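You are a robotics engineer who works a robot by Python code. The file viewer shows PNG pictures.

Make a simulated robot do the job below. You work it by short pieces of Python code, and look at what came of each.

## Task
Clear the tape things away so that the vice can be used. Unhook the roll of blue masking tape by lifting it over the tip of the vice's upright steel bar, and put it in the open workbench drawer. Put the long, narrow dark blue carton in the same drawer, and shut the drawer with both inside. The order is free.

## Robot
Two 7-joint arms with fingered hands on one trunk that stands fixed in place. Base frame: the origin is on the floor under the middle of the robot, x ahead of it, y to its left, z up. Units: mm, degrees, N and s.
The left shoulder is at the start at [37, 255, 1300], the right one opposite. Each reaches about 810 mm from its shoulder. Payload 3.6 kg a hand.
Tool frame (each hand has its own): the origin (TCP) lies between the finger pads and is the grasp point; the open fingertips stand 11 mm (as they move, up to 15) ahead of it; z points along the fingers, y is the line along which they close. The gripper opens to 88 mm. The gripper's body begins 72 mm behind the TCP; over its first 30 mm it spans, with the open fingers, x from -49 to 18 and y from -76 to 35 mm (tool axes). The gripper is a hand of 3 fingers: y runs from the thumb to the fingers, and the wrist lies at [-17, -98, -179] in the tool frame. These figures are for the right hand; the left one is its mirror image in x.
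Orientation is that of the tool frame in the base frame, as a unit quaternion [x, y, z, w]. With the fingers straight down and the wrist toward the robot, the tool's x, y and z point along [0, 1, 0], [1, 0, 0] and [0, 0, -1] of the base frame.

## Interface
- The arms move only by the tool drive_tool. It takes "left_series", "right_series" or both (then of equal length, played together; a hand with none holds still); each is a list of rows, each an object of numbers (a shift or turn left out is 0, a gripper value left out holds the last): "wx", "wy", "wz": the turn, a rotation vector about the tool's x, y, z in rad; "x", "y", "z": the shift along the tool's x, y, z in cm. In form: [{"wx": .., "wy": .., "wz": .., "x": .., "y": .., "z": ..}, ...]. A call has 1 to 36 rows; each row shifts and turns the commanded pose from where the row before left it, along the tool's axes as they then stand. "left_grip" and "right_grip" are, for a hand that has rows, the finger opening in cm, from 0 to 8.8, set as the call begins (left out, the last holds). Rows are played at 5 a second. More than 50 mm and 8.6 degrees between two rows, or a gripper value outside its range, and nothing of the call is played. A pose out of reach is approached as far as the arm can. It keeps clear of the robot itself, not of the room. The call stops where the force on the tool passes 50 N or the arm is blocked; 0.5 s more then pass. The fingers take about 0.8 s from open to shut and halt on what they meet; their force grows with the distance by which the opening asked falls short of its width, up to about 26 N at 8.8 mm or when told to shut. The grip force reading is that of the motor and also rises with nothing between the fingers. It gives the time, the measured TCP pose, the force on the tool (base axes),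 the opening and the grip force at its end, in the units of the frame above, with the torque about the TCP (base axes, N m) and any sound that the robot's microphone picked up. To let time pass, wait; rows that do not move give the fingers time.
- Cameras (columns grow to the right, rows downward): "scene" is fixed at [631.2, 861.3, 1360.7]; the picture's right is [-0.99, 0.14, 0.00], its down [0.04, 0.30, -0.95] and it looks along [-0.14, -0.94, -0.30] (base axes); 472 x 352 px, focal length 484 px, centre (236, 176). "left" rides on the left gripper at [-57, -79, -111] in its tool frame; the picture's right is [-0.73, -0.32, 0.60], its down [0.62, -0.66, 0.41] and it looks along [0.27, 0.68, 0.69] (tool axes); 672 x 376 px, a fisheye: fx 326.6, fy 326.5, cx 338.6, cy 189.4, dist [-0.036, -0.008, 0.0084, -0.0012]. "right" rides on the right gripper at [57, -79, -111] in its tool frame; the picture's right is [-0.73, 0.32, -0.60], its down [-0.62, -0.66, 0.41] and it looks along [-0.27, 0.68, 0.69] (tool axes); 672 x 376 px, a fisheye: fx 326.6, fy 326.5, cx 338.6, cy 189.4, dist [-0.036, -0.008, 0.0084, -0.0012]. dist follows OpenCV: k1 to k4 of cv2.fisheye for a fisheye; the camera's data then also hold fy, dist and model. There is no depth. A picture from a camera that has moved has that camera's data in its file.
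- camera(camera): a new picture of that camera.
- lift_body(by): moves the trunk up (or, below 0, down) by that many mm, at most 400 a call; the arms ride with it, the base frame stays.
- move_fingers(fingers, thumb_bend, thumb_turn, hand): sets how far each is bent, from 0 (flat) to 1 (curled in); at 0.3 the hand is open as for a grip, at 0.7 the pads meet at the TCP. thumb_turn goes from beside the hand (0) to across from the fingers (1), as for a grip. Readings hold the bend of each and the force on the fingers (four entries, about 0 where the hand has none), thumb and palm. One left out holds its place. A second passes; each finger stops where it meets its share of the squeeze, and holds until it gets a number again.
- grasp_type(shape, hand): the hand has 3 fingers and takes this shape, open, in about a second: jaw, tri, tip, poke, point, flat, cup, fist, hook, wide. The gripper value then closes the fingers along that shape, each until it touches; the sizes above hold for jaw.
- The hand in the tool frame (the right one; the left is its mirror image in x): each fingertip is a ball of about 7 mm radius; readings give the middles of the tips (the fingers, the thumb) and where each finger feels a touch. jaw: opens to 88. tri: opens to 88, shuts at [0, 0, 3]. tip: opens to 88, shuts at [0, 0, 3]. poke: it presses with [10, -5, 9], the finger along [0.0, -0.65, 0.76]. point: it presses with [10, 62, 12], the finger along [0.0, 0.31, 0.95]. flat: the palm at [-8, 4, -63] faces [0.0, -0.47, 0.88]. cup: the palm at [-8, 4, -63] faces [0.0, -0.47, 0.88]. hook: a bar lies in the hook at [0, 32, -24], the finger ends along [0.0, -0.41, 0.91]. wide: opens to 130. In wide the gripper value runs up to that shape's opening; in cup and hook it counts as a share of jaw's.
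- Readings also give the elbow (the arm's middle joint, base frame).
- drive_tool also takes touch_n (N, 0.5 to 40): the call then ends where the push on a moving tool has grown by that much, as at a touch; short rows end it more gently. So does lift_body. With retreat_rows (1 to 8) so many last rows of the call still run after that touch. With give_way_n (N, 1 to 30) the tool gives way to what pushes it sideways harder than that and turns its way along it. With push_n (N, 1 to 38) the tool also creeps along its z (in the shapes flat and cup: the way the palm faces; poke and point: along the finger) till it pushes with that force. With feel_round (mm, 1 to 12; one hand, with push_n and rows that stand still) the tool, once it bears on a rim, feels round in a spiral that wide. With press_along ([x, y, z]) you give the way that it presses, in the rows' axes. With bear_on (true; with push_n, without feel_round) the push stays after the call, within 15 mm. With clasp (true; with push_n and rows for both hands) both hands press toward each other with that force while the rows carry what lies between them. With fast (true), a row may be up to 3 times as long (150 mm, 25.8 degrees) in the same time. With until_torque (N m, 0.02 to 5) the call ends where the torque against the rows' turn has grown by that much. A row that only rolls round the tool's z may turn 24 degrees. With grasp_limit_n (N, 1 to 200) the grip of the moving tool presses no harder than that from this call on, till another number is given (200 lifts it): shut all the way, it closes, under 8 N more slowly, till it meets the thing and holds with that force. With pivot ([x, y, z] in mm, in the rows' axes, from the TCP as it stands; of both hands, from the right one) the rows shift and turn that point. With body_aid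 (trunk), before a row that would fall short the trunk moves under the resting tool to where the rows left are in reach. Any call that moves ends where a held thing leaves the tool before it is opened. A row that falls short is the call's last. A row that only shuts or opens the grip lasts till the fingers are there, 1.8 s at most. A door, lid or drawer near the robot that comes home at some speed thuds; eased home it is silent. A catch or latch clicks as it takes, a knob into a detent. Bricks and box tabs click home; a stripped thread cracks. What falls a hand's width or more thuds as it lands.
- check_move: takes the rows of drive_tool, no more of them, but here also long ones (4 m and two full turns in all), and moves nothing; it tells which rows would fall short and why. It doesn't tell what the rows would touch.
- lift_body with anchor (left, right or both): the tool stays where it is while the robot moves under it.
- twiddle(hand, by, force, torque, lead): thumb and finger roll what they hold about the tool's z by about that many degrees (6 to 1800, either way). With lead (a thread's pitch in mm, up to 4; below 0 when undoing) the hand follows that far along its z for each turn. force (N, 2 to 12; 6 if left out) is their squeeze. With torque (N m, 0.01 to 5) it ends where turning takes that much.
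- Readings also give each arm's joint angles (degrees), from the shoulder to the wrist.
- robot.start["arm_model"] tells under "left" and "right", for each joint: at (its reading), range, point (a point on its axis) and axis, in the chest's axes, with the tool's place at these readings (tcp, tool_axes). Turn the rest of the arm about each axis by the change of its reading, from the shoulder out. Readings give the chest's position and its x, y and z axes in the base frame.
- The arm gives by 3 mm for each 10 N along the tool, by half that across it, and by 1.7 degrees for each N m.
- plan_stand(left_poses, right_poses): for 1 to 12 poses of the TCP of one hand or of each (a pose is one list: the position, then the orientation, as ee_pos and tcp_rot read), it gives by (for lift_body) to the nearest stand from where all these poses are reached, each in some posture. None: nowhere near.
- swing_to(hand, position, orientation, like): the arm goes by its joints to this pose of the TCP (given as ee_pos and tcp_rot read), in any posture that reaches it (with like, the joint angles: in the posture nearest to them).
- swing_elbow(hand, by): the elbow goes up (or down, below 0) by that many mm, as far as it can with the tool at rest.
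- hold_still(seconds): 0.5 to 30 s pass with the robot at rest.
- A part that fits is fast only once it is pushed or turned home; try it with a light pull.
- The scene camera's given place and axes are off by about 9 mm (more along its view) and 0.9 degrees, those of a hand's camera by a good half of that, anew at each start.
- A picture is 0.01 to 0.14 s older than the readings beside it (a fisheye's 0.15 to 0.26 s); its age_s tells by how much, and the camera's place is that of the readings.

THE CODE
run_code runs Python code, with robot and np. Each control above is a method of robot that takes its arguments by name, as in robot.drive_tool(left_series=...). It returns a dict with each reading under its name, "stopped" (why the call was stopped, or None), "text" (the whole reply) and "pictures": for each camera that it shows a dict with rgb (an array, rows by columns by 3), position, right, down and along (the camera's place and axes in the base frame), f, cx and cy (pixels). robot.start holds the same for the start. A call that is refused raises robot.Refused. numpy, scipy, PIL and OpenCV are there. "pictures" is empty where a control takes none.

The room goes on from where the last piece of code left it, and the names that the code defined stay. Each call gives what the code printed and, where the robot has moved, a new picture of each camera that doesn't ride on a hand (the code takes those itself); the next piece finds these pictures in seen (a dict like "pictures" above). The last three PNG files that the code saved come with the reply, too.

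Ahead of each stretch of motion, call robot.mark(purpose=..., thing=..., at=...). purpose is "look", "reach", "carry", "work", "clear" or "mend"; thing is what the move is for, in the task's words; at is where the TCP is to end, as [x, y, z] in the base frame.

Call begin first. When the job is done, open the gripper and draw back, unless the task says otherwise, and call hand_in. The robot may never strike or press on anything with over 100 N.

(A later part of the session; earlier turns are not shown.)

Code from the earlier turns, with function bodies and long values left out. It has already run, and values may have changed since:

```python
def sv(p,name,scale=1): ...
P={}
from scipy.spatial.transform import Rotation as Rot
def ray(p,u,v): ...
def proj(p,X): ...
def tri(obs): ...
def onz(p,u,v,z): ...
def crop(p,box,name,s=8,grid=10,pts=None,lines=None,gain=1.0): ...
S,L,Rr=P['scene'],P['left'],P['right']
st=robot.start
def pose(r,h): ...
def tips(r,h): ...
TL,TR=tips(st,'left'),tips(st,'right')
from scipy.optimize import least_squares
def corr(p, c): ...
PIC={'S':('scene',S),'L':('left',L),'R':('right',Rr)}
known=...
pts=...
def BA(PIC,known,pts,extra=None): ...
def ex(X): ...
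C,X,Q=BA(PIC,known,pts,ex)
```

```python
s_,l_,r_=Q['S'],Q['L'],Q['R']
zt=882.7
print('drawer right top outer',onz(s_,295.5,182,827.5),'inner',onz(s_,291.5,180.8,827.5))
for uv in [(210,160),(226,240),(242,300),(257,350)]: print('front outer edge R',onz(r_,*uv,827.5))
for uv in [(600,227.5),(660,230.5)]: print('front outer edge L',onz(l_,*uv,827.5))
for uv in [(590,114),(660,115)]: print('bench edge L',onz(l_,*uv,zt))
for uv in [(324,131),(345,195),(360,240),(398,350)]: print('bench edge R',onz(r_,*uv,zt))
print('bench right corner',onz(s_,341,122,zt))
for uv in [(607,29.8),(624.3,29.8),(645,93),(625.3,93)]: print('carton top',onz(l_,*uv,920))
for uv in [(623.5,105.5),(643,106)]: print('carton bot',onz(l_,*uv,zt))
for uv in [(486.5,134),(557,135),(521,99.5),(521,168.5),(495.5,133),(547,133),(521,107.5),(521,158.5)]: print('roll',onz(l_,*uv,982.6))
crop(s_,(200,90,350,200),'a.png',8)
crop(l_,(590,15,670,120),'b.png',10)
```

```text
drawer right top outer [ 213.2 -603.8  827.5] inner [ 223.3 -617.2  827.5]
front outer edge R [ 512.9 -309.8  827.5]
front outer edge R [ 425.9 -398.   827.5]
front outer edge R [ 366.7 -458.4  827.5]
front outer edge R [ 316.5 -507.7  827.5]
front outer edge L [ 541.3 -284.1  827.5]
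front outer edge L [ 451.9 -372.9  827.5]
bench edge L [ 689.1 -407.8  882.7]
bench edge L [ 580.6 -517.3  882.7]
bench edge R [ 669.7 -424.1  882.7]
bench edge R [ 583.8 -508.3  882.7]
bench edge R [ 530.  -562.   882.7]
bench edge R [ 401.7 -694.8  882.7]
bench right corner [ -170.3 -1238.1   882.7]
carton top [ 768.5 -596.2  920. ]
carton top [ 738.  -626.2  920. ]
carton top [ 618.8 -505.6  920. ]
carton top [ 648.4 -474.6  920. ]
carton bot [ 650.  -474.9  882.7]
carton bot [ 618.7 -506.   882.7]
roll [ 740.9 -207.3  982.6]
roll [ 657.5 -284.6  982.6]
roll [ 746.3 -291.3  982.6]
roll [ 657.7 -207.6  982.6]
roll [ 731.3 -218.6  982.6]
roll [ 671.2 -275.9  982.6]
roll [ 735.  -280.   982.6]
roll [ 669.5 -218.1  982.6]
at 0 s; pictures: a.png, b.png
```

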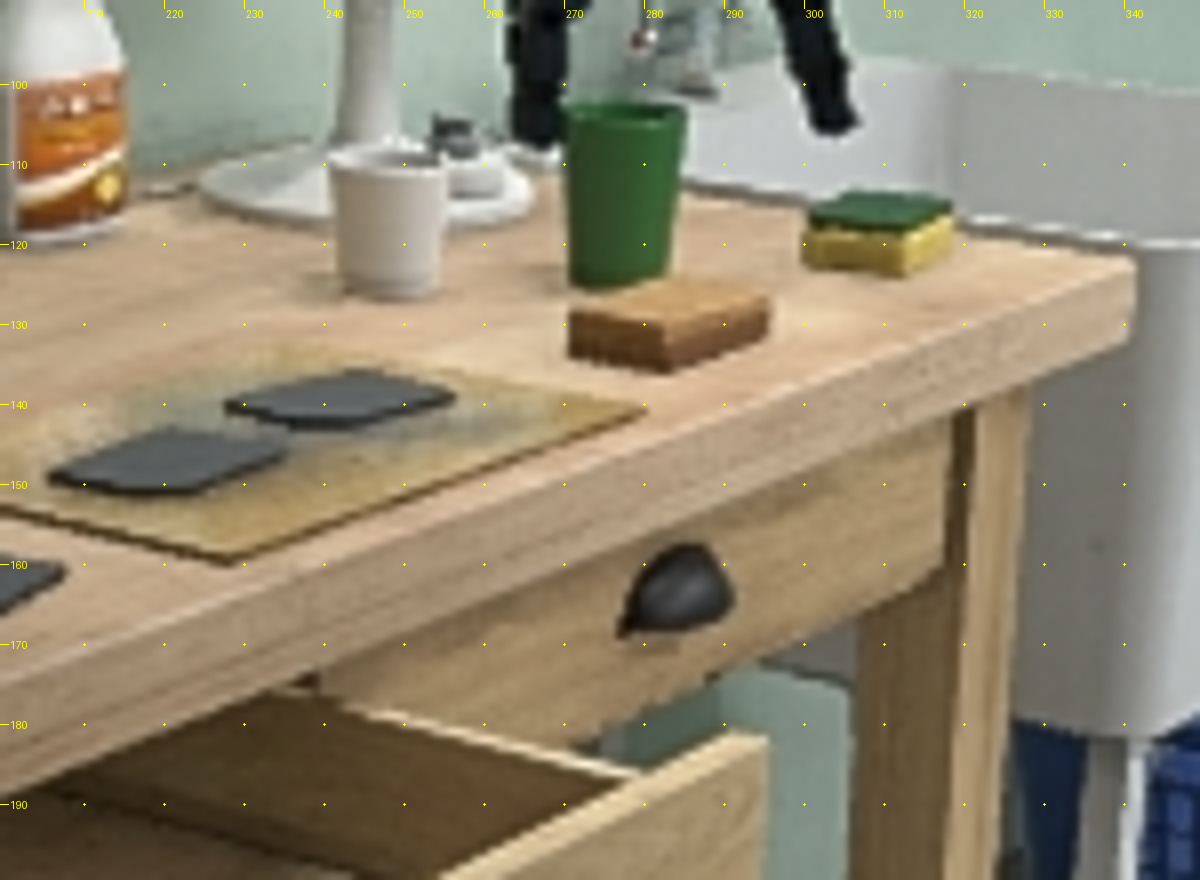

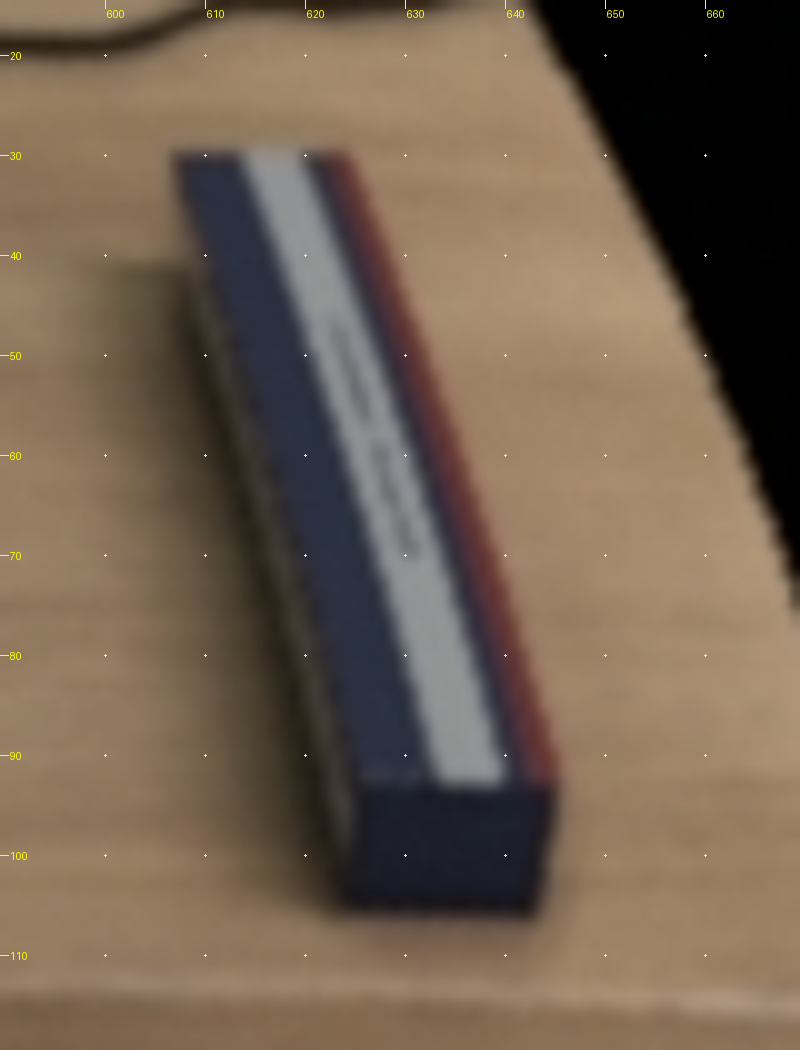

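```python
O=np.array([866.,-232.,0]); a=np.radians(44.5)
U=np.array([-np.cos(a),-np.sin(a),0]); N=np.array([np.sin(a),-np.cos(a),0]); Z=np.array([0,0,1.])
def B(u,n,z): return O+u*U+n*N+z*Z
def toB(X): X=np.array(X,float)-O; return np.array([X@U,X@N,X[2]]).round(1)
for n in X: print(n,toB(X[n]))
def onplane(p,u,v,P0,nn):
    o,d=ray(p,u,v); return o+d*((P0-o)@nn)/(d@nn)
# side wall top, floor
print('side top inner/outer',tri([(l_,537.5,190),(r_,255,86.3)]))
for uv in [(529,200),(537,200)]:
  for z in (800,810,820): print(uv,z,toB(onz(l_,*uv,z)))
for z in (800,810,820): print('R side top',z,toB(onz(r_,250,87,z)),toB(onz(r_,250,85,z)),'S',toB(onz(s_,135,246,z)),toB(onz(s_,260,181.5,z)))
for z in (720,730,740): print('floor',z,toB(onz(r_,250,113,z)),toB(onz(s_,225,194.5,z)))
def ring(c,nv,r,k=60):
    nv=np.array(nv,float)/np.linalg.norm(nv); e1=np.cross(nv,N); e1/=np.linalg.norm(e1); e2=np.cross(nv,e1)
    t=np.linspace(0,2*np.pi,k)[:,None]; return c+r*(np.cos(t)*e1+np.sin(t)*e2)
obs_core={'L':[(495.5,133),(547,133),(521,107.8),(521,158.5),(502,115.5),(540,151),(502.5,151),(540,115)],
 'R':[(261.3,11),(307.7,26),(273,3),(296,34.7),(285,5),(275,28.3),(298,12.5)],
 'S':[(121.3,177.5),(156.3,178),(138.5,171),(138.5,184.5)]}
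obs_out={'L':[(486.5,134),(521,99.5),(521,168.5),(497,110.5),(545,109)],'S':[(114.5,177.5),(162.5,178),(138.5,168.5),(138.5,187.5)],'R':[(315.6,27),(253,9),(298,40.5)]}
def fr(x):
    c=x[:3]; nv=Z+x[3]*U+x[4]*N; r=[]
    for ob,rad in ((obs_core,x[5]),(obs_out,x[6])):
        for k in ob:
            pr=proj(Q[k],ring(c,nv,rad,1500))
            for uv in ob[k]: r.append(np.min(np.linalg.norm(pr-uv,axis=1)))
    return r
s=least_squares(fr,np.r_[X['roll'],0,0,42,58],x_scale=[1,1,1,.02,.02,1,1],diff_step=None); print(s.x.round(3),toB(s.x[:3]),np.round(s.fun,1))
rc=s.x[:3]; nv=Z+s.x[3]*U+s.x[4]*N
Ls=[ring(rc,nv,s.x[5]),ring(rc,nv,s.x[6]),ring(rc-24*nv,nv,s.x[6])]
crop(s_,(100,150,180,235),'a.png',10,lines=Ls,gain=1.5)
crop(r_,(235,0,345,85),'b.png',10,lines=Ls,gain=1.3)
```

```text
bartop [ 128.9  -72.1 1008. ]
barbot [127.1 -70.8 850.1]
roll [ 128.6 -105.2  982.6]
bct [ -1.    1.9 882.8]
bcb [ -1.8   1.9 836.4]
cnrt [368.2  21.5 920.1]
cnrb [368.4  22.  882.7]
dlto [ 113.7 -190.8  827.3]
dlti [ 114.4 -174.2  828.4]
dlbo [ 112.7 -190.7  711.5]
hl [ 374.4 -190.8  755.4]
jawR [ 200.4    4.8 1008.1]
jawL [  58.7    4.2 1008.2]
side top inner/outer (array([ 691.3, -258.3,  824.2]), [20.8, 20.8])
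(529, 200) 800 [ 119.9 -136.5  800. ]
(529, 200) 810 [ 121.4 -140.5  810. ]
(529, 200) 820 [ 123.  -144.5  820. ]
(537, 200) 800 [ 136.6 -135.6  800. ]
(537, 200) 810 [ 137.8 -139.7  810. ]
(537, 200) 820 [ 139.1 -143.7  820. ]
R side top 800 [122. -76. 800.] [116.5 -75.1 800. ] S [121.3 -84.6 800. ] [721.7 -53.7 800. ]
R side top 810 [131.5 -82.4 810. ] [126.  -81.5 810. ] S [ 108.4 -100.   810. ] [698.1 -69.6 810. ]
R side top 820 [140.9 -88.9 820. ] [135.7 -87.9 820. ] S [  95.5 -115.3  820. ] [674.5 -85.5 820. ]
floor 720 [125.  -38.7 720. ] [710.1  92.8 720. ]
floor 730 [133.  -44.9 730. ] [689.6  76.6 730. ]
floor 740 [141. -51. 740.] [669.1  60.4 740. ]
[ 7.00797e+02 -2.47440e+02  9.84110e+02  4.00000e-03 -1.14000e-01
  4.15030e+01  5.60050e+01] [ 128.7 -104.8  984.1] [0.  0.2 0.3 0.1 1.2 0.5 0.1 0.3 0.1 0.6 0.1 0.1 0.2 0.1 1.  0.6 0.  0.
 0.3 0.1 0.6 0.3 0.1 0.5 0.1 0.2 0.2 0.1 0.3 0.4 0.3]
at 0 s; pictures: a.png, b.png
```

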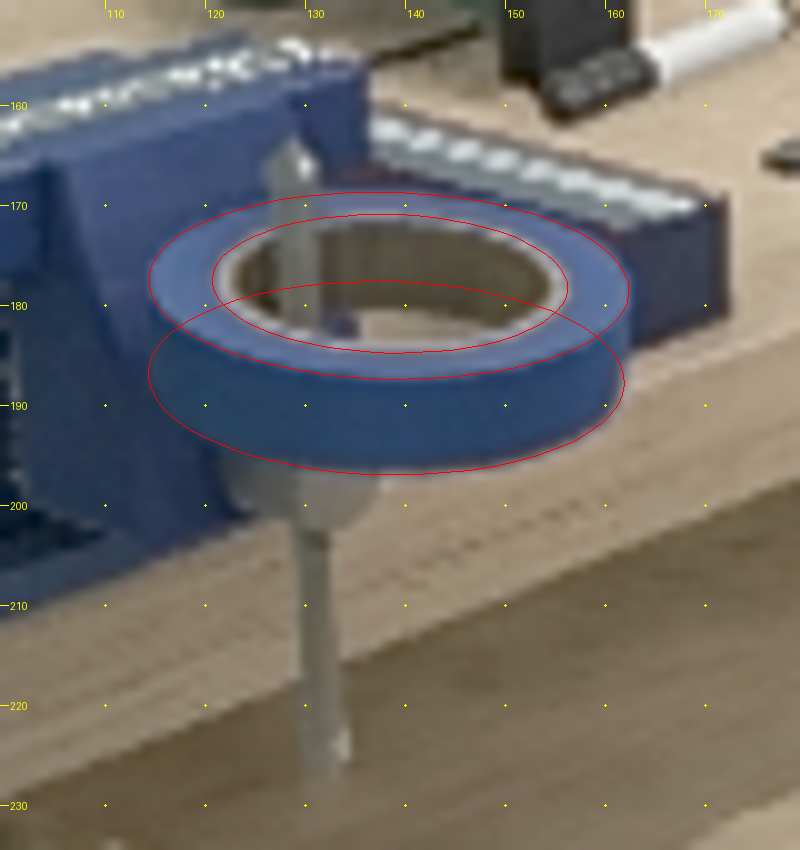

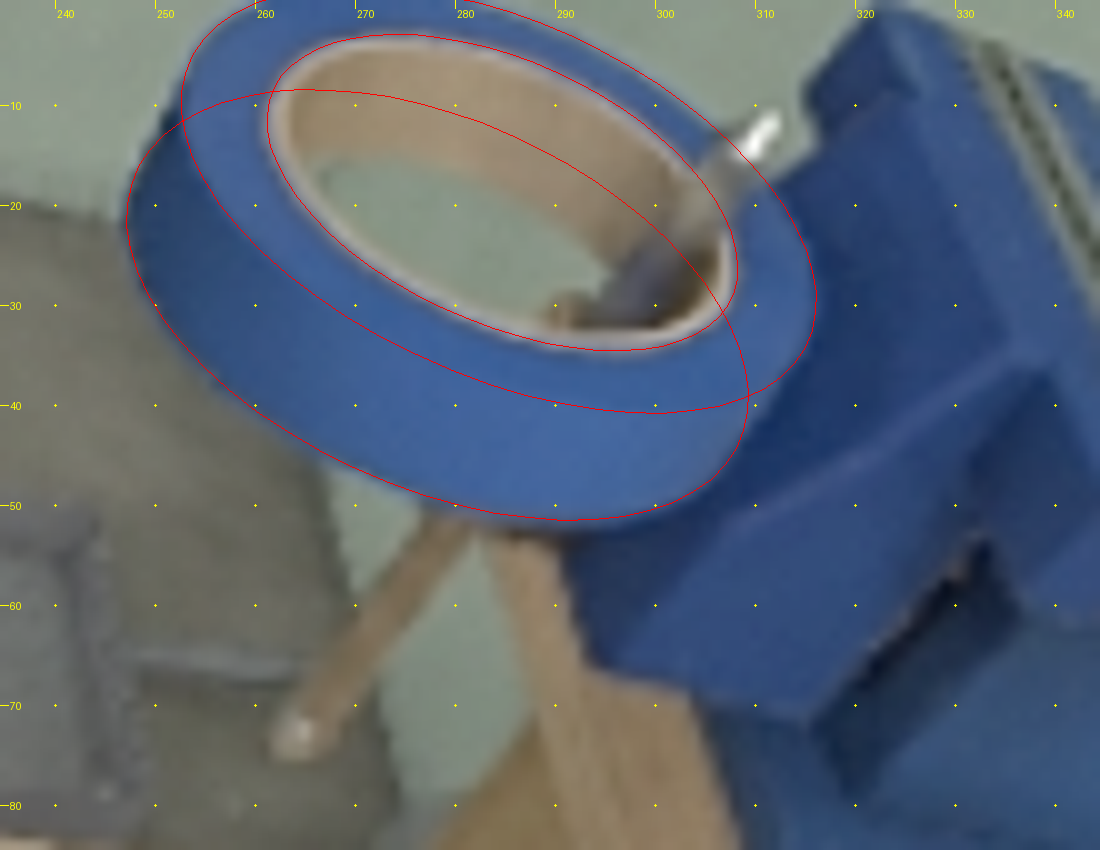

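```python
print('other handle',toB(onz(s_,276.5,168.8,755.4)), 'other drawer right bottom',toB(onz(s_,317.5,160,711.5)),'leg',toB(onz(s_,311.5,290,0)))
print('handle right',toB(onplane(r_,218,282,B(0,-190.8,0),N)),'top',toB(onplane(s_,247,220.5,B(0,-190.8,0),N)))
print('left leg edge',toB(onplane(s_,96,240,B(110,0,0),U)),toB(onplane(s_,101.5,240,B(118,0,0),U)))
def ori(y,z):
    z=np.array(z,float);z/=np.linalg.norm(z);y=np.array(y,float);y=y-z*(y@z);y/=np.linalg.norm(y)
    return Rot.from_matrix(np.stack([np.cross(y,z),y,z],1))
nvn=nv/np.linalg.norm(nv)
g1=rc-12*nvn+47*U; R1=ori(-U,-nvn)
d1=B(340,-88,738); Rd1=ori(-U,-Z)
g2=np.array([693.4,-550.6,900]); R2=ori(-U,-Z)
d2=B(520,-75,745); Rd2=ori(N,-Z)
def Rp(deg): 
    t=np.radians(deg); return ori(Z*np.cos(t)+N*np.sin(t),N*np.cos(t)-Z*np.sin(t))
ps={'g1':(g1,R1),'g1up':(g1+70*Z,R1),'d1':(d1,Rd1),'g2':(g2,R2),'g2up':(g2+50*Z,R2),'d2':(d2,Rd2),'p0':(B(520,-220,750),Rp(35)),'p1':(B(520,35,750),Rp(35))}
pl=lambda p,R:[*map(float,p),*map(float,R.as_quat())]
for k,(p,R) in ps.items(): print(k,p.round(),toB(p),robot.plan_stand(right_poses=[pl(p,R)])['text'])
print(robot.plan_stand(right_poses=[pl(*v) for v in ps.values()]))
```

```text
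other handle [998.1  53.  755.4] other drawer right bottom [1346.7   48.6  711.5] leg [1380.9   51.2    0. ]
handle right [ 476.6 -190.8  755. ] top [ 455.4 -190.8  782.5]
left leg edge [110.   58.9 777.2] [118.   45.9 778.1]
g1 [ 668. -281.  972.] [ 175.6 -103.4  972.2] by: -300.0
g1up [ 668. -281. 1042.] [ 175.6 -103.4 1042.2] by: -200.0
d1 [ 562. -408.  738.] [340. -88. 738.] by: -300.0
g2 [ 693. -551.  900.] [346.4 106.3 900. ] by: None
g2up [ 693. -551.  950.] [346.4 106.3 950. ] by: None
d2 [ 443. -543.  745.] [520. -75. 745.] by: -100.0
p0 [ 341. -440.  750.] [ 520. -220.  750.] by: -100.0
p1 [ 520. -621.  750.] [520.  35. 750.] by: -200.0
{'stopped': None, 'text': 'by: None', 'by': None, 'pictures': {}}
at 0 s; pictures: scene
```

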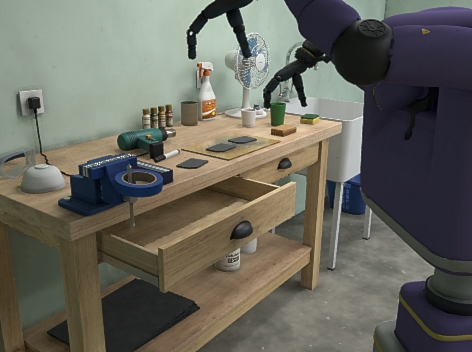

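```python
def Rc(deg,y=None,f=None):
    t=np.radians(deg); return ori(-U if y is None else y,-Z*np.cos(t)+(N if f is None else f)*np.sin(t))
for tilt in (10,20,30,40):
    for off in (0,-20):
        print(tilt,off,robot.plan_stand(right_poses=[pl(g2+off*N,Rc(tilt))])['text'], '| drawer', robot.plan_stand(right_poses=[pl(B(520,-75,745),Rc(tilt,N,U))])['text'])
for tilt in (0,10,20):
    print('roll',tilt,robot.plan_stand(right_poses=[pl(g1,Rc(tilt+6.5))])['text'])
for k,(p,R) in {'near':(rc-12*nvn-47*N,ori(N,-nvn)),'diag':(rc-12*nvn+np.array([-47,0,0]),ori([1,0,0],-nvn))}.items():
    print(k,robot.plan_stand(right_poses=[pl(p,R)])['text'],robot.plan_stand(left_poses=[pl(p,R)])['text'])
```

```text
10 0 by: None | drawer by: -100.0
10 -20 by: -400.0 | drawer by: -100.0
20 0 by: -400.0 | drawer by: -100.0
20 -20 by: -400.0 | drawer by: -100.0
30 0 by: -400.0 | drawer by: -200.0
30 -20 by: -400.0 | drawer by: -200.0
40 0 by: -400.0 | drawer by: -200.0
40 -20 by: -400.0 | drawer by: -200.0
roll 0 by: -300.0
roll 10 by: -300.0
roll 20 by: -200.0
near by: -300.0 by: None
diag by: -200.0 by: None
at 0 s; pictures: scene
```

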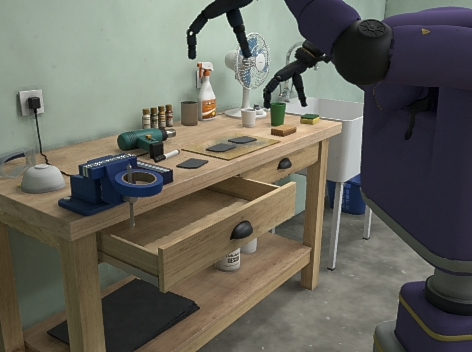

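```python
ps={'g1':(g1,R1),'g1up':(g1+75*Z,R1),'d1':(d1,Rd1),'d1up':(d1+230*Z,Rd1),'g2':(g2-8*N,Rc(25)),'g2up':(g2-8*N+70*Z,Rc(25)),'d2up':(B(520,-75,950),Rc(25,N,U)),'d2':(B(520,-75,745),Rc(25,N,U)),'p0':(B(520,-230,750),Rp(35)),'p1':(B(520,45,750),Rp(35))}
print(robot.plan_stand(right_poses=[pl(*v) for v in ps.values()])['text'])
def rows_to(p0,R0,wps,maxd=45,maxa=7.5):
    rows=[]
    for p1,R1_ in wps:
        dp=p1-p0; rv=(R0.inv()*R1_).as_rotvec()
        n=max(1,int(np.ceil(max(np.linalg.norm(dp)/maxd,np.degrees(np.linalg.norm(rv))/maxa))))
        for i in range(n):
            Ri=R0*Rot.from_rotvec(rv*i/n); d=Ri.inv().apply(dp/n)/10; w=rv/n
            rows.append(dict(x=float(d[0]),y=float(d[1]),z=float(d[2]),wx=float(w[0]),wy=float(w[1]),wz=float(w[2])))
        p0,R0=p1,R1_
    return rows
p0,R0=pose(st,'right')
for k in ['g1','g2','d1']:
    print(k,robot.check_move(right_series=rows_to(p0,R0,[ps[k]],1e4,1e3))['text'])
print(toB(p0),toB(pose(st,'left')[0]))
```

```text
by: None
g1 every row is in reach
right fingertips at the last pose, as now bent (base frame): [[697.0, -238.0, 970.0], [711.0, -253.0, 972.0], [632.0, -317.0, 973.0]]
g2 right hand would fall short: row 1 (row 1: the arm is stretched; short by 64.0 mm and 7.0 degrees; the last pose is in reach with the trunk moved by -150.0 mm; with body_aid the robot looks for a place from which the rows are in reach)
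right fingertips at the last pose, as now bent (base frame): [[718.0, -503.0, 895.0], [731.0, -516.0, 904.0], [651.0, -581.0, 901.0]]
d1 right hand would fall short: row 1 (row 1: the arm is stretched; short by 43.0 mm and 4.0 degrees; the last pose is in reach with the trunk moved by -150.0 mm; with body_aid the robot looks for a place from which the rows are in reach)
right fingertips at the last pose, as now bent (base frame): [[591.0, -365.0, 737.0], [605.0, -379.0, 737.0], [525.0, -443.0, 739.0]]
[ 519.3 -265.4 1126.3] [ 113.8 -364.2 1287.2]
at 0 s; pictures: scene
```

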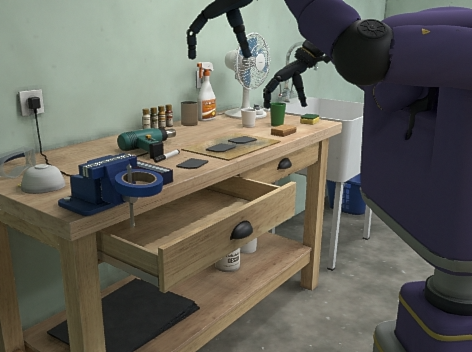

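```python
for k in ps:
    print(k,robot.check_move(right_series=rows_to(p0,R0,[ps[k]],1e4,1e3))['text'].split('\n')[0])
for ks in (['g1','g1up','d1','d1up','d2up','d2','p0','p1'],['g1','g1up','d1','d1up','g2','g2up'],['g2','d2up'],['g2','d2'],['g2','p0'],['g2','p1']):
    print(ks,robot.plan_stand(right_poses=[pl(*ps[k]) for k in ks])['text'])
```

```text
g1 every row is in reach
g1up every row is in reach
d1 right hand would fall short: row 1 (row 1: the arm is stretched; short by 43.0 mm and 4.0 degrees; the last pose is in reach with the trunk moved by -150.0 mm; with body_aid the robot looks for a place from which the rows are in reach)
d1up every row is in reach
g2 right hand would fall short: row 1 (row 1: the arm is stretched; short by 64.0 mm and 7.0 degrees; the last pose is in reach with the trunk moved by -150.0 mm; with body_aid the robot looks for a place from which the rows are in reach)
g2up right hand would fall short: row 1 (row 1: the arm is stretched; short by 42.0 mm and 5.0 degrees; the last pose is in reach with the trunk moved by -150.0 mm; with body_aid the robot looks for a place from which the rows are in reach)
d2up every row is in reach
d2 every row is in reach
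p0 right hand would fall short: row 1 (row 1: joint 4 at its end (1 is at the shoulder); short by 373.0 mm and 70.0 degrees; another posture of the arm reaches the last pose; with body_aid the robot looks for a place from which the rows are in reach)
p1 right hand would fall short: row 1 (row 1: the arm is stretched; short by 53.0 mm and 8.0 degrees; the last pose is in reach with the trunk moved by -150.0 mm; with body_aid the robot looks for a place from which the rows are in reach)
['g1', 'g1up', 'd1', 'd1up', 'd2up', 'd2', 'p0', 'p1'] by: -200.0
['g1', 'g1up', 'd1', 'd1up', 'g2', 'g2up'] by: -300.0
['g2', 'd2up'] by: -400.0
['g2', 'd2'] by: -400.0
['g2', 'p0'] by: None
['g2', 'p1'] by: -400.0
at 0 s; pictures: scene
```

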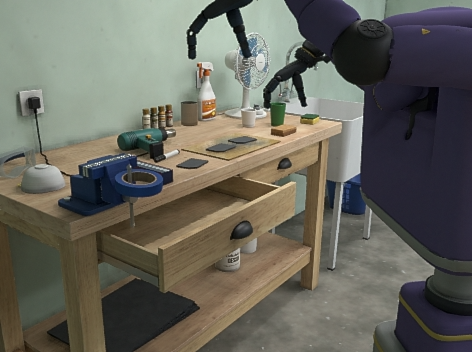

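```python
from scipy.spatial.transform import Slerp
from scipy.interpolate import PchipInterpolator
def path(p0,R0,wps,vmax=44,wmax=7.5,nmin=3,ease=True):
    Ps=np.array([p0]+[w[0] for w in wps],float); Rs=Rot.concatenate([R0]+[w[1] for w in wps])
    seg=[max(np.linalg.norm(Ps[i+1]-Ps[i])/vmax,np.degrees((Rs[i].inv()*Rs[i+1]).magnitude())/wmax,1e-3) for i in range(len(Ps)-1)]
    T=np.r_[0,np.cumsum(seg)]; f=PchipInterpolator(T,Ps); sl=Slerp(T,Rs)
    n=max(nmin,int(np.ceil(T[-1]))+(2 if ease else 0))
    while True:
        w=np.ones(n)
        if ease and n>=5: w[0]=w[-1]=.35; w[1]=w[-2]=.75
        elif ease and n>=3: w[0]=w[-1]=.6
        t=np.clip(np.r_[0,np.cumsum(w)]/w.sum()*T[-1],0,T[-1]); pp=f(t); RR=sl(t); rows=[]; ok=True
        for i in range(n):
            d=RR[i].inv().apply(pp[i+1]-pp[i]); rv=(RR[i].inv()*RR[i+1]).as_rotvec()
            if np.linalg.norm(d)>49 or np.degrees(np.linalg.norm(rv))>8.4: ok=False
            rows.append(dict(x=float(d[0]/10),y=float(d[1]/10),z=float(d[2]/10),wx=float(rv[0]),wy=float(rv[1]),wz=float(rv[2])))
        if ok: return rows
        n+=1
cur=st
def show(r):
    global cur; cur=r
    p,R=pose(r,'right'); M=R.as_matrix()
    print('stopped',r['stopped'],'clock',r['clock'])
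    print('TCP',p,'B',toB(p),'y',(np.stack([U,N,Z])@M[:,1]).round(3),'z',(np.stack([U,N,Z])@M[:,2]).round(3))
    for k in ['right_wrist_force','right_torque','right_gripper_width','right_finger_force','right_finger forces','right_fingertips','right_joint angles','chest position']: print(' ',k,r.get(k))
    print('  elbow B',toB(r['right_elbow']),'left B',toB(r['left_ee_pos']))
    extra=[l for l in r['text'].split('\n') if not l.startswith(('left_','right_','chest','clock','trunk'))]
    print('  ',extra)
def cam(c): return corr(robot.camera(camera=c)['pictures'][c],C[c])
g1=rc-9.5*nvn+47*U
pre1=g1+62*nvn
rows=path(*pose(cur,'right'),[(B(240,-135,1075),Slerp([0,1],Rot.concatenate([R0,R1]))(0.85)),(pre1,R1)])
chk=robot.check_move(right_series=rows)['text']; print(len(rows),chk)
if chk.startswith('every'):
    robot.mark(purpose='reach',thing='roll of blue masking tape',at=[float(v) for v in g1])
    show(robot.drive_tool(right_series=rows,right_grip=4.8))
    r2=cam('right'); l2=cam('left'); s2=cam('scene')
    Ls=[ring(rc,nv,41.5),ring(rc,nv,56),ring(rc-24*nv,nv,56),np.array([X['bartop'],X['barbot']])]
    crop(r2,(0,0,672,376),'a.png',2,grid=50,lines=Ls,gain=1.2)
    crop(l2,(440,0,672,260),'b.png',4,lines=Ls,pts=tips(cur,'right'))
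    crop(s2,(60,60,260,240),'c.png',6,lines=Ls,pts=tips(cur,'right'))
```

```text
11 every row is in reach
right fingertips at the last pose, as now bent (base frame): [[692.0, -233.0, 1034.0], [706.0, -248.0, 1037.0], [626.0, -312.0, 1037.0]]
stopped None clock 4.1
TCP [ 662.4 -276.4 1036.4] B [ 176.3 -111.  1036.4] y [-1.    -0.002  0.001] z [-0.002  0.112 -0.994]
  right_wrist_force [0.1, 0.4, 0.4]
  right_torque [-0.01, -0.02, 0.05]
  right_gripper_width 47.5
  right_finger_force 0.2
  right_finger forces [0.1, 0.0, 0.0, 0.0, 0.0, 0.0]
  right_fingertips [[10.2, 30.8, 3.8], [-9.5, 31.0, 4.3], [-0.5, -32.4, 2.7]]
  right_joint angles [62.5, 24.2, -32.6, 53.9, 58.3, -69.6, -38.8]
  chest position [20.6, 0.1, 1297.5]
  elbow B [ 499.7 -297.7 1172.9] left B [ 114.1 -364.4 1286.9]
   ["right joints allow a turn about the tool's z of: [130.0, -20.0]"]
at 4 s; pictures: scene, a.png, b.png, c.png
```

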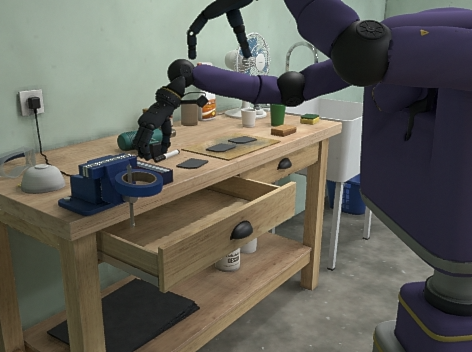

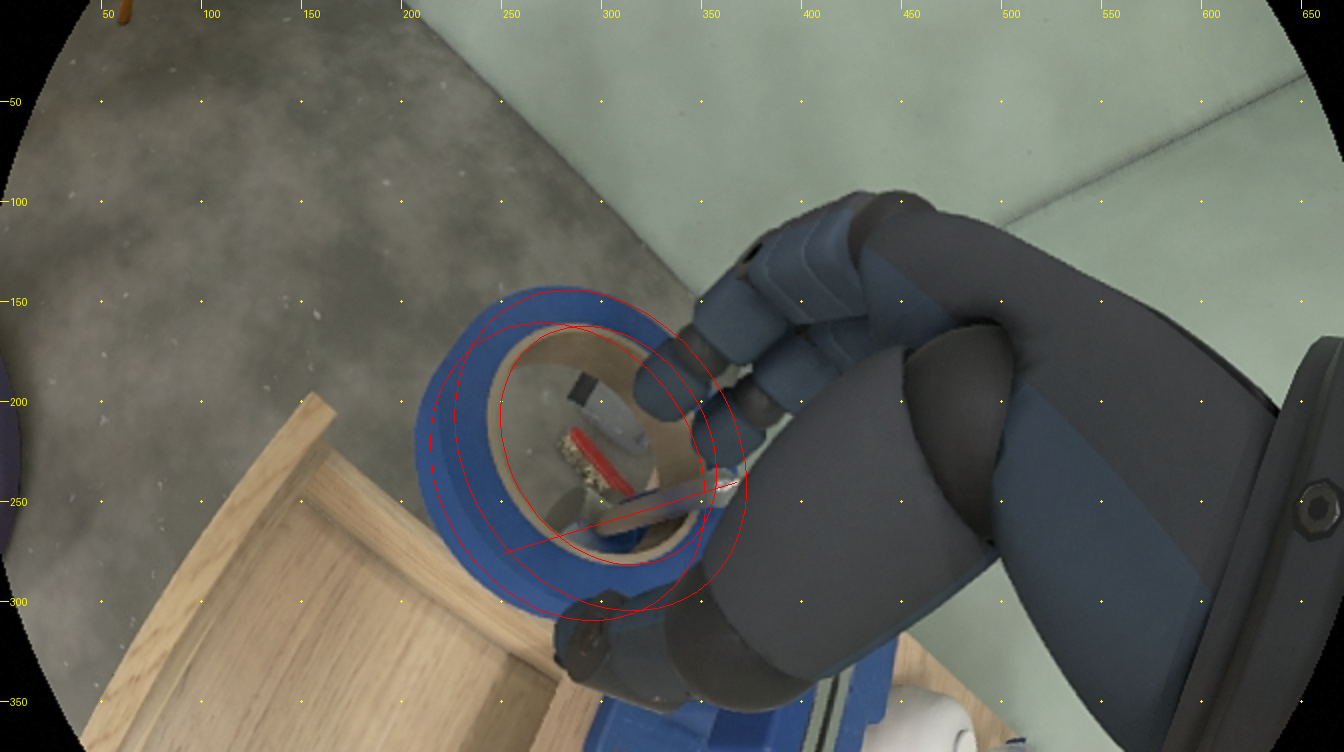

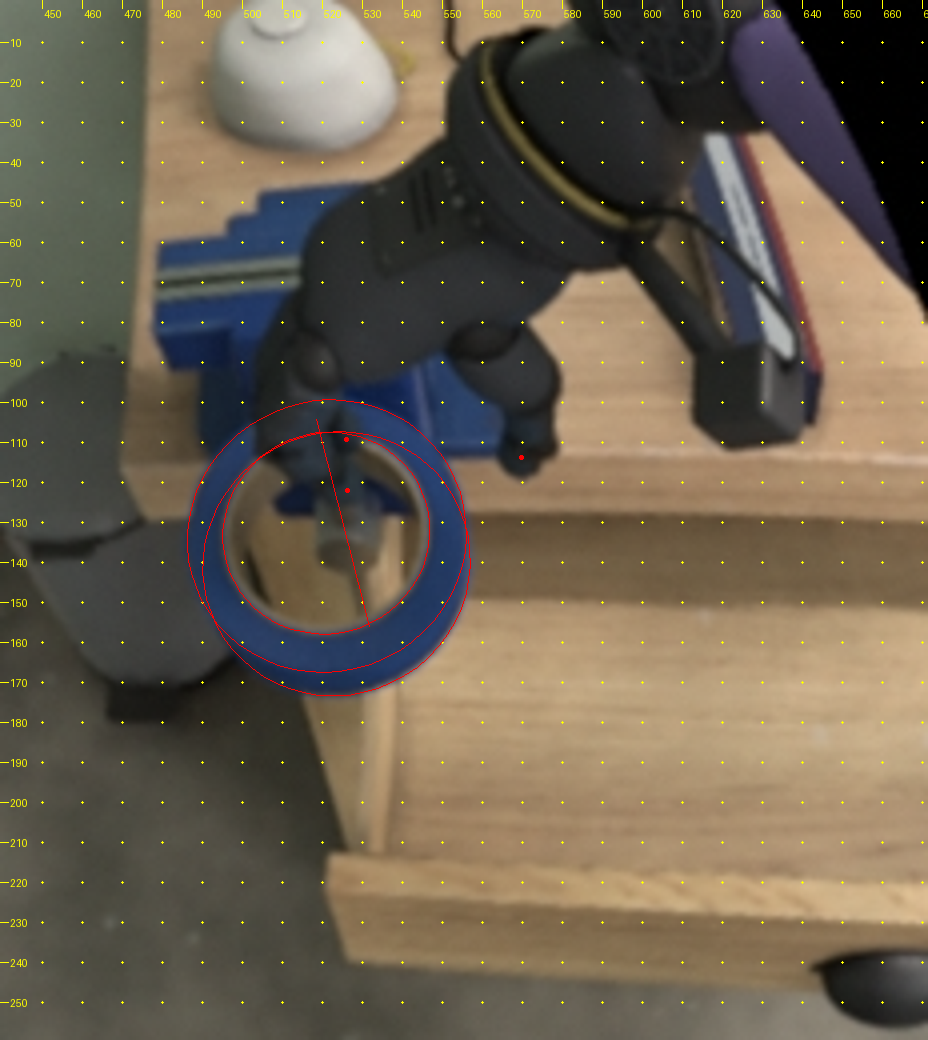

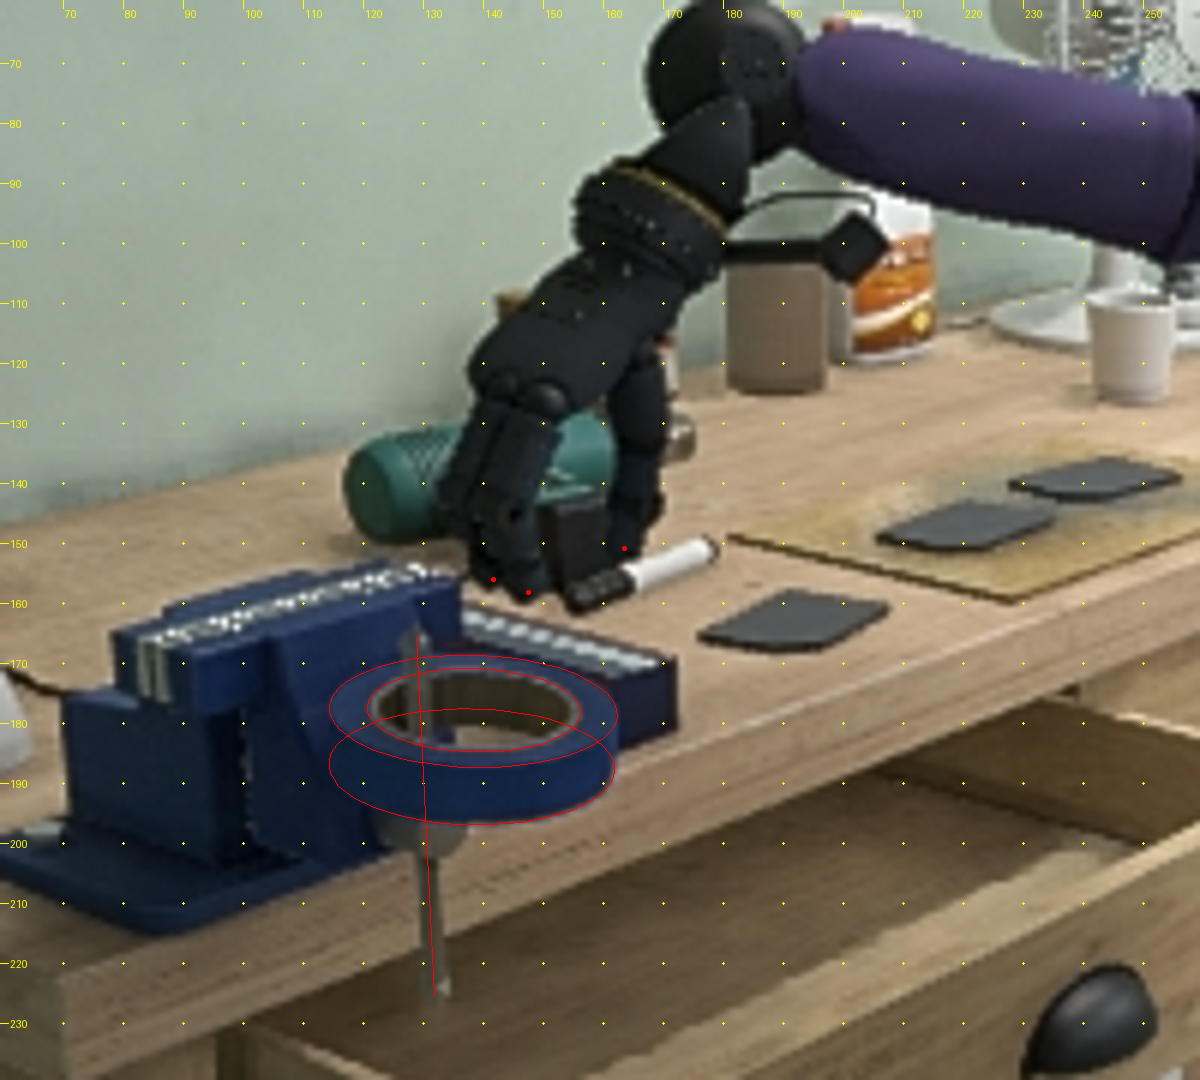

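```python
r2raw=robot.camera(camera='right')['pictures']['right']
crop(r2raw,(195,130,395,330),'a.png',6,gain=1.3,pts=tips(cur,'right'))
crop(r2raw,(120,180,220,280),'b.png',8,gain=1.0)
```

```text
at 4 s; pictures: a.png, b.png
```

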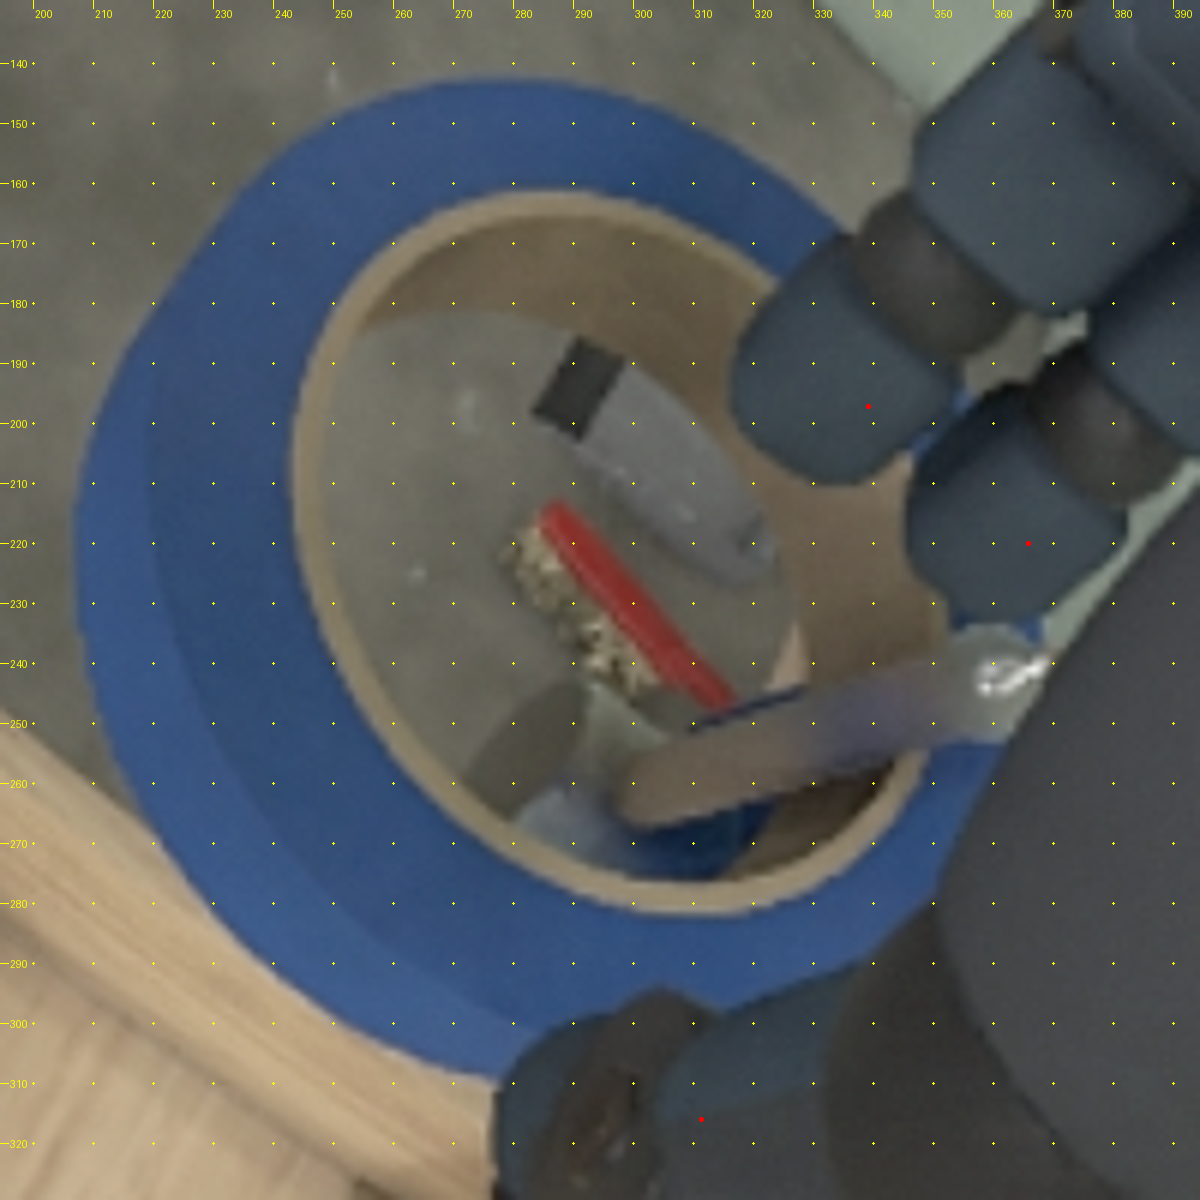

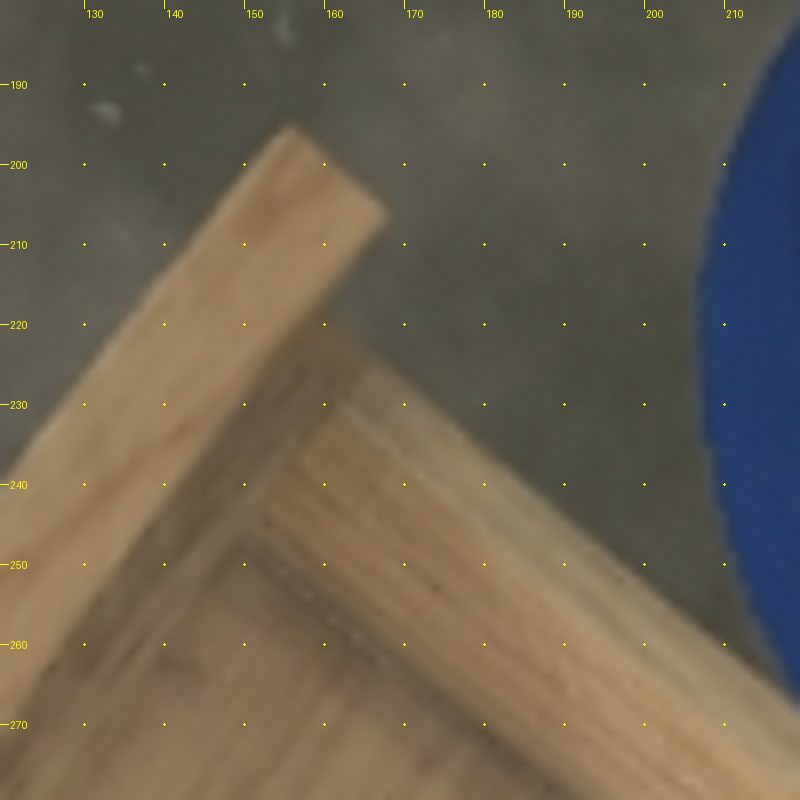

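```python
PIC['R2']=('right',r2raw)
pts['bartop']['R2']=(359.5,243.3); pts['dlto']['R2']=(155.8,194.8); pts['dlti']['R2']=(168.3,206.2)
pts.pop('roll',None)
T2=tips(cur,'right')
known2=known+[('R2',T2[0],(331.5,195.5),2.5),('R2',T2[1],(360,218.5),2.5)]
obs_core['R2']=[(243,205),(285,161),(311,281.8),(255,173),(250,241),(270,267),(316,171),(340,270),(290,278)]
obs_out['R2']=[(279,142),(310,149.5),(333,165.5),(218.5,205),(230,255),(260,288),(250,148)]
obs_bot={'R2':[(206.8,220),(210,249),(230,280.5),(260,303),(213,191)],'S':[(138,196.5)],'R':[(247,21),(291,52),(262,43.5)],'L':[(522,173.5)]}
def sd(poly,uv):
    d=np.linalg.norm(poly[:-1]-uv,axis=1); i=int(np.argmin(d)); t=poly[i+1]-poly[i-1 if i else -2]; t/=np.linalg.norm(t); e=np.array(uv)-poly[i]
    return t[0]*e[1]-t[1]*e[0]
def BA2(PIC,known,pts):
    cams=['scene','left','right']; names=list(pts)
    X0=[X[n] if n in X else tri([(corr(PIC[k][1],C[PIC[k][0]]),*uv) for k,uv in pts[n].items()])[0] for n in names]
    sig={'scene':np.r_[[np.radians(.7)]*3,5,5,9],'left':np.r_[[np.radians(.4)]*3,3,3,4],'right':np.r_[[np.radians(.4)]*3,3,3,4]}
    def un(x): return {c:x[6*i:6*i+6] for i,c in enumerate(cams)},x[18:26],dict(zip(names,x[26:].reshape(-1,3)))
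    def f(x):
        C,g,X=un(x); Q={k:corr(p,C[c]) for k,(c,p) in PIC.items()}
        r=[C[c]/sig[c] for c in cams]
        for k,Xk,uv,s in known: r.append((proj(Q[k],Xk)[0]-uv)/s)
        for n in names:
            for k,uv in pts[n].items(): r.append((proj(Q[k],X[n])[0]-uv)/.8)
        r.append(ex(X))
        nv=Z+g[3]*U+g[4]*N; nv=nv/np.linalg.norm(nv)
        for ob,rad,h in ((obs_core,g[5],0),(obs_out,g[6],0),(obs_bot,g[6],g[7])):
            for k in ob:
                pr=proj(Q[k],ring(g[:3]-h*nv,nv,rad,400))
                r.append(np.array([sd(pr,uv) for uv in ob[k]])/1.2)
        return np.concatenate(r)
    x0=np.r_[C['scene'],C['left'],C['right'],rc,0,-.114,41.5,56,24,np.ravel(X0)]
    s=least_squares(f,x0,x_scale=np.r_[np.tile([.01]*3+[5]*3,3),5,5,5,.02,.02,2,2,2,np.ones(3*len(names))*5],loss='soft_l1',max_nfev=60)
    Cn,g,Xn=un(s.x); Qn={k:corr(p,Cn[c]) for k,(c,p) in PIC.items()}
    for c in cams: print(c,np.degrees(Cn[c][:3]).round(2),Cn[c][3:].round(1))
    for n in names: print(n,toB(Xn[n]),{k:(proj(Qn[k],Xn[n])[0]-uv).round(1).tolist() for k,uv in pts[n].items()})
    print([(k,(proj(Qn[k],Xk)[0]-uv).round(1).tolist()) for k,Xk,uv,s_ in known])
    print('ring',toB(g[:3]),g[3:].round(3),'cost',s.cost)
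    return Cn,Xn,Qn,g
C2,X2,Q2,g=BA2(PIC,known2,pts)
print('floor corner',[toB(onz(Q2['R2'],149.5,246,z)) for z in (715,725,735)],[toB(onz(Q2['R'],250,113,z)) for z in (715,725,735)])
print('floor corner on front inner plane',toB(onplane(Q2['R2'],149.5,246,X2['dlti'],N)))
```

```text
scene [-1.35  0.4  -1.  ] [-0.8 -1.3  1.6]
left [-0.7   0.59  0.33] [ 1.1 -2.8  3.1]
right [-0.17  0.06  0.11] [3.7 0.4 5.7]
bartop [ 131.3  -74.  1004.4] {'S': [0.2, 0.4], 'L': [0.6, 0.2], 'R': [-0.0, 0.9], 'R2': [0.5, -0.3]}
barbot [129.7 -74.3 848.3] {'S': [0.1, 0.1], 'R': [0.1, -0.0]}
bct [  2.   -2.  879.7] {'S': [-0.9, -0.3], 'L': [-0.0, 0.5]}
bcb [  1.3  -2.  833.1] {'S': [0.7, 0.2], 'L': [0.1, -0.4]}
cnrt [370.9  19.8 917.7] {'S': [-0.2, -0.1], 'L': [0.1, 0.1]}
cnrb [371.6  20.4 879.7] {'S': [-0.1, -0.0], 'L': [0.0, 0.0]}
dlto [ 117.6 -194.5  826.1] {'S': [0.3, 0.5], 'L': [0.3, -0.2], 'R': [-0.3, -0.2], 'R2': [0.4, -0.1]}
dlti [ 117.9 -177.3  826.8] {'S': [0.0, 0.0], 'L': [0.1, 0.1], 'R': [0.3, 0.2], 'R2': [0.0, -0.2]}
dlbo [ 116.7 -194.6  710.5] {'S': [0.5, -0.2], 'L': [-0.0, -0.5], 'R': [-0.2, 0.3]}
hl [ 377.4 -193.9  756.3] {'S': [-0.1, -0.2], 'L': [-0.2, -0.3], 'R': [-0.4, 0.2]}
jawR [ 201.5    2.5 1005.4] {'L': [-1.6, -0.4], 'R': [-0.4, 0.9], 'S': [1.1, -0.5]}
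jawL [  60.5    1.3 1005.3] {'L': [0.1, 0.2], 'S': [-0.3, -0.3]}
[('S', [-0.1, -0.5]), ('S', [-0.4, -0.1]), ('S', [-0.1, 0.3]), ('S', [-0.0, 0.7]), ('L', [0.1, -1.9]), ('L', [-0.4, -0.7]), ('R', [-1.6, -1.8]), ('R', [-0.8, 0.1]), ('L', [-2.2, 0.1]), ('R', [-0.2, 1.5]), ('R2', [0.0, 0.2]), ('R2', [-0.5, 0.9])]
ring [ 130.7 -107.8  982.5] [ 7.0000e-03 -1.0000e-01  4.1412e+01  5.6299e+01  2.4499e+01] cost 20.925447521246646
floor corner [array([ 132.5, -164.6,  715. ]), array([ 135.4, -164.9,  725. ]), array([ 138.1, -165.2,  735. ])] [array([125.3, -40.8, 715. ]), array([133.1, -46.9, 725. ]), array([141. , -52.8, 735. ])]
floor corner on front inner plane [ 263.4 -177.3 1181.7]
at 4 s; pictures: none, as the robot has not moved
```

```python
C,X,Q=C2,X2,Q2
rc=g[:3].copy(); nvn=Z+g[3]*U+g[4]*N; nvn/=np.linalg.norm(nvn)
R1=ori(-U,-nvn); g1=rc-9.5*nvn+46.5*R1.apply([0,-1,0])
print(toB(g1))
robot.mark(purpose='reach',thing='roll of blue masking tape',at=[float(v) for v in g1])
show(robot.drive_tool(right_series=path(*pose(cur,'right'),[(g1,R1)],vmax=20)))
if cur['stopped'] is None and np.linalg.norm(cur['right_wrist_force'])<3:
    show(robot.drive_tool(right_series=[{'z':0.0}],right_grip=0.0,grasp_limit_n=22))
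def pics():
    global rr,ll,ss
    rr,ll,ss=cam('right'),cam('left'),cam('scene')
pics()
crop(rr,(0,0,672,376),'a.png',2,grid=50,gain=1.2)
crop(ss,(80,100,220,240),'c.png',7,pts=tips(cur,'right'),gain=1.4)
```

```text
[ 177.1 -106.8  972.7]
stopped None clock 5.8
TCP [ 667.  -281.2  975.2] B [ 176.4 -104.4  975.2] y [-1.    -0.003  0.009] z [-0.009  0.104 -0.994]
  right_wrist_force [0.1, -1.0, 0.1]
  right_torque [0.04, 0.02, 0.0]
  right_gripper_width 47.5
  right_finger_force 0.0
  right_finger forces [0.1, 0.0, 0.1, 0.0, 0.1, 0.0]
  right_fingertips [[10.2, 30.8, 3.8], [-9.5, 31.0, 4.3], [-0.5, -32.4, 2.7]]
  right_joint angles [60.1, 21.2, -31.8, 44.0, 59.4, -62.1, -46.9]
  chest position [20.6, 0.2, 1297.5]
  elbow B [ 489.3 -311.9 1161.6] left B [ 114.1 -364.4 1286.9]
   ["right joints allow a turn about the tool's z of: [120.0, -10.0]"]
stopped None clock 8.1
TCP [ 667.1 -281.7  975.2] B [ 176.7 -104.   975.2] y [-1.    -0.003  0.009] z [-0.009  0.104 -0.994]
  right_wrist_force [0.5, -1.3, -0.2]
  right_torque [-0.02, -0.02, -0.09]
  right_gripper_width 8.5
  right_finger_force 21.8
  right_finger forces [13.7, 7.3, 0.0, 0.0, 20.8, 0.1]
  right_fingertips [[10.2, 10.8, 4.2], [-10.6, 11.3, 3.6], [0.1, -16.4, 3.1]]
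  right_joint angles [60.1, 21.3, -31.8, 44.1, 59.3, -62.1, -46.7]
  chest position [20.8, -0.0, 1297.5]
  elbow B [ 490.  -308.6 1160. ] left B [ 114.3 -364.2 1286.9]
   ["right joints allow a turn about the tool's z of: [120.0, -10.0]"]
at 8 s; pictures: scene, a.png, c.png
```

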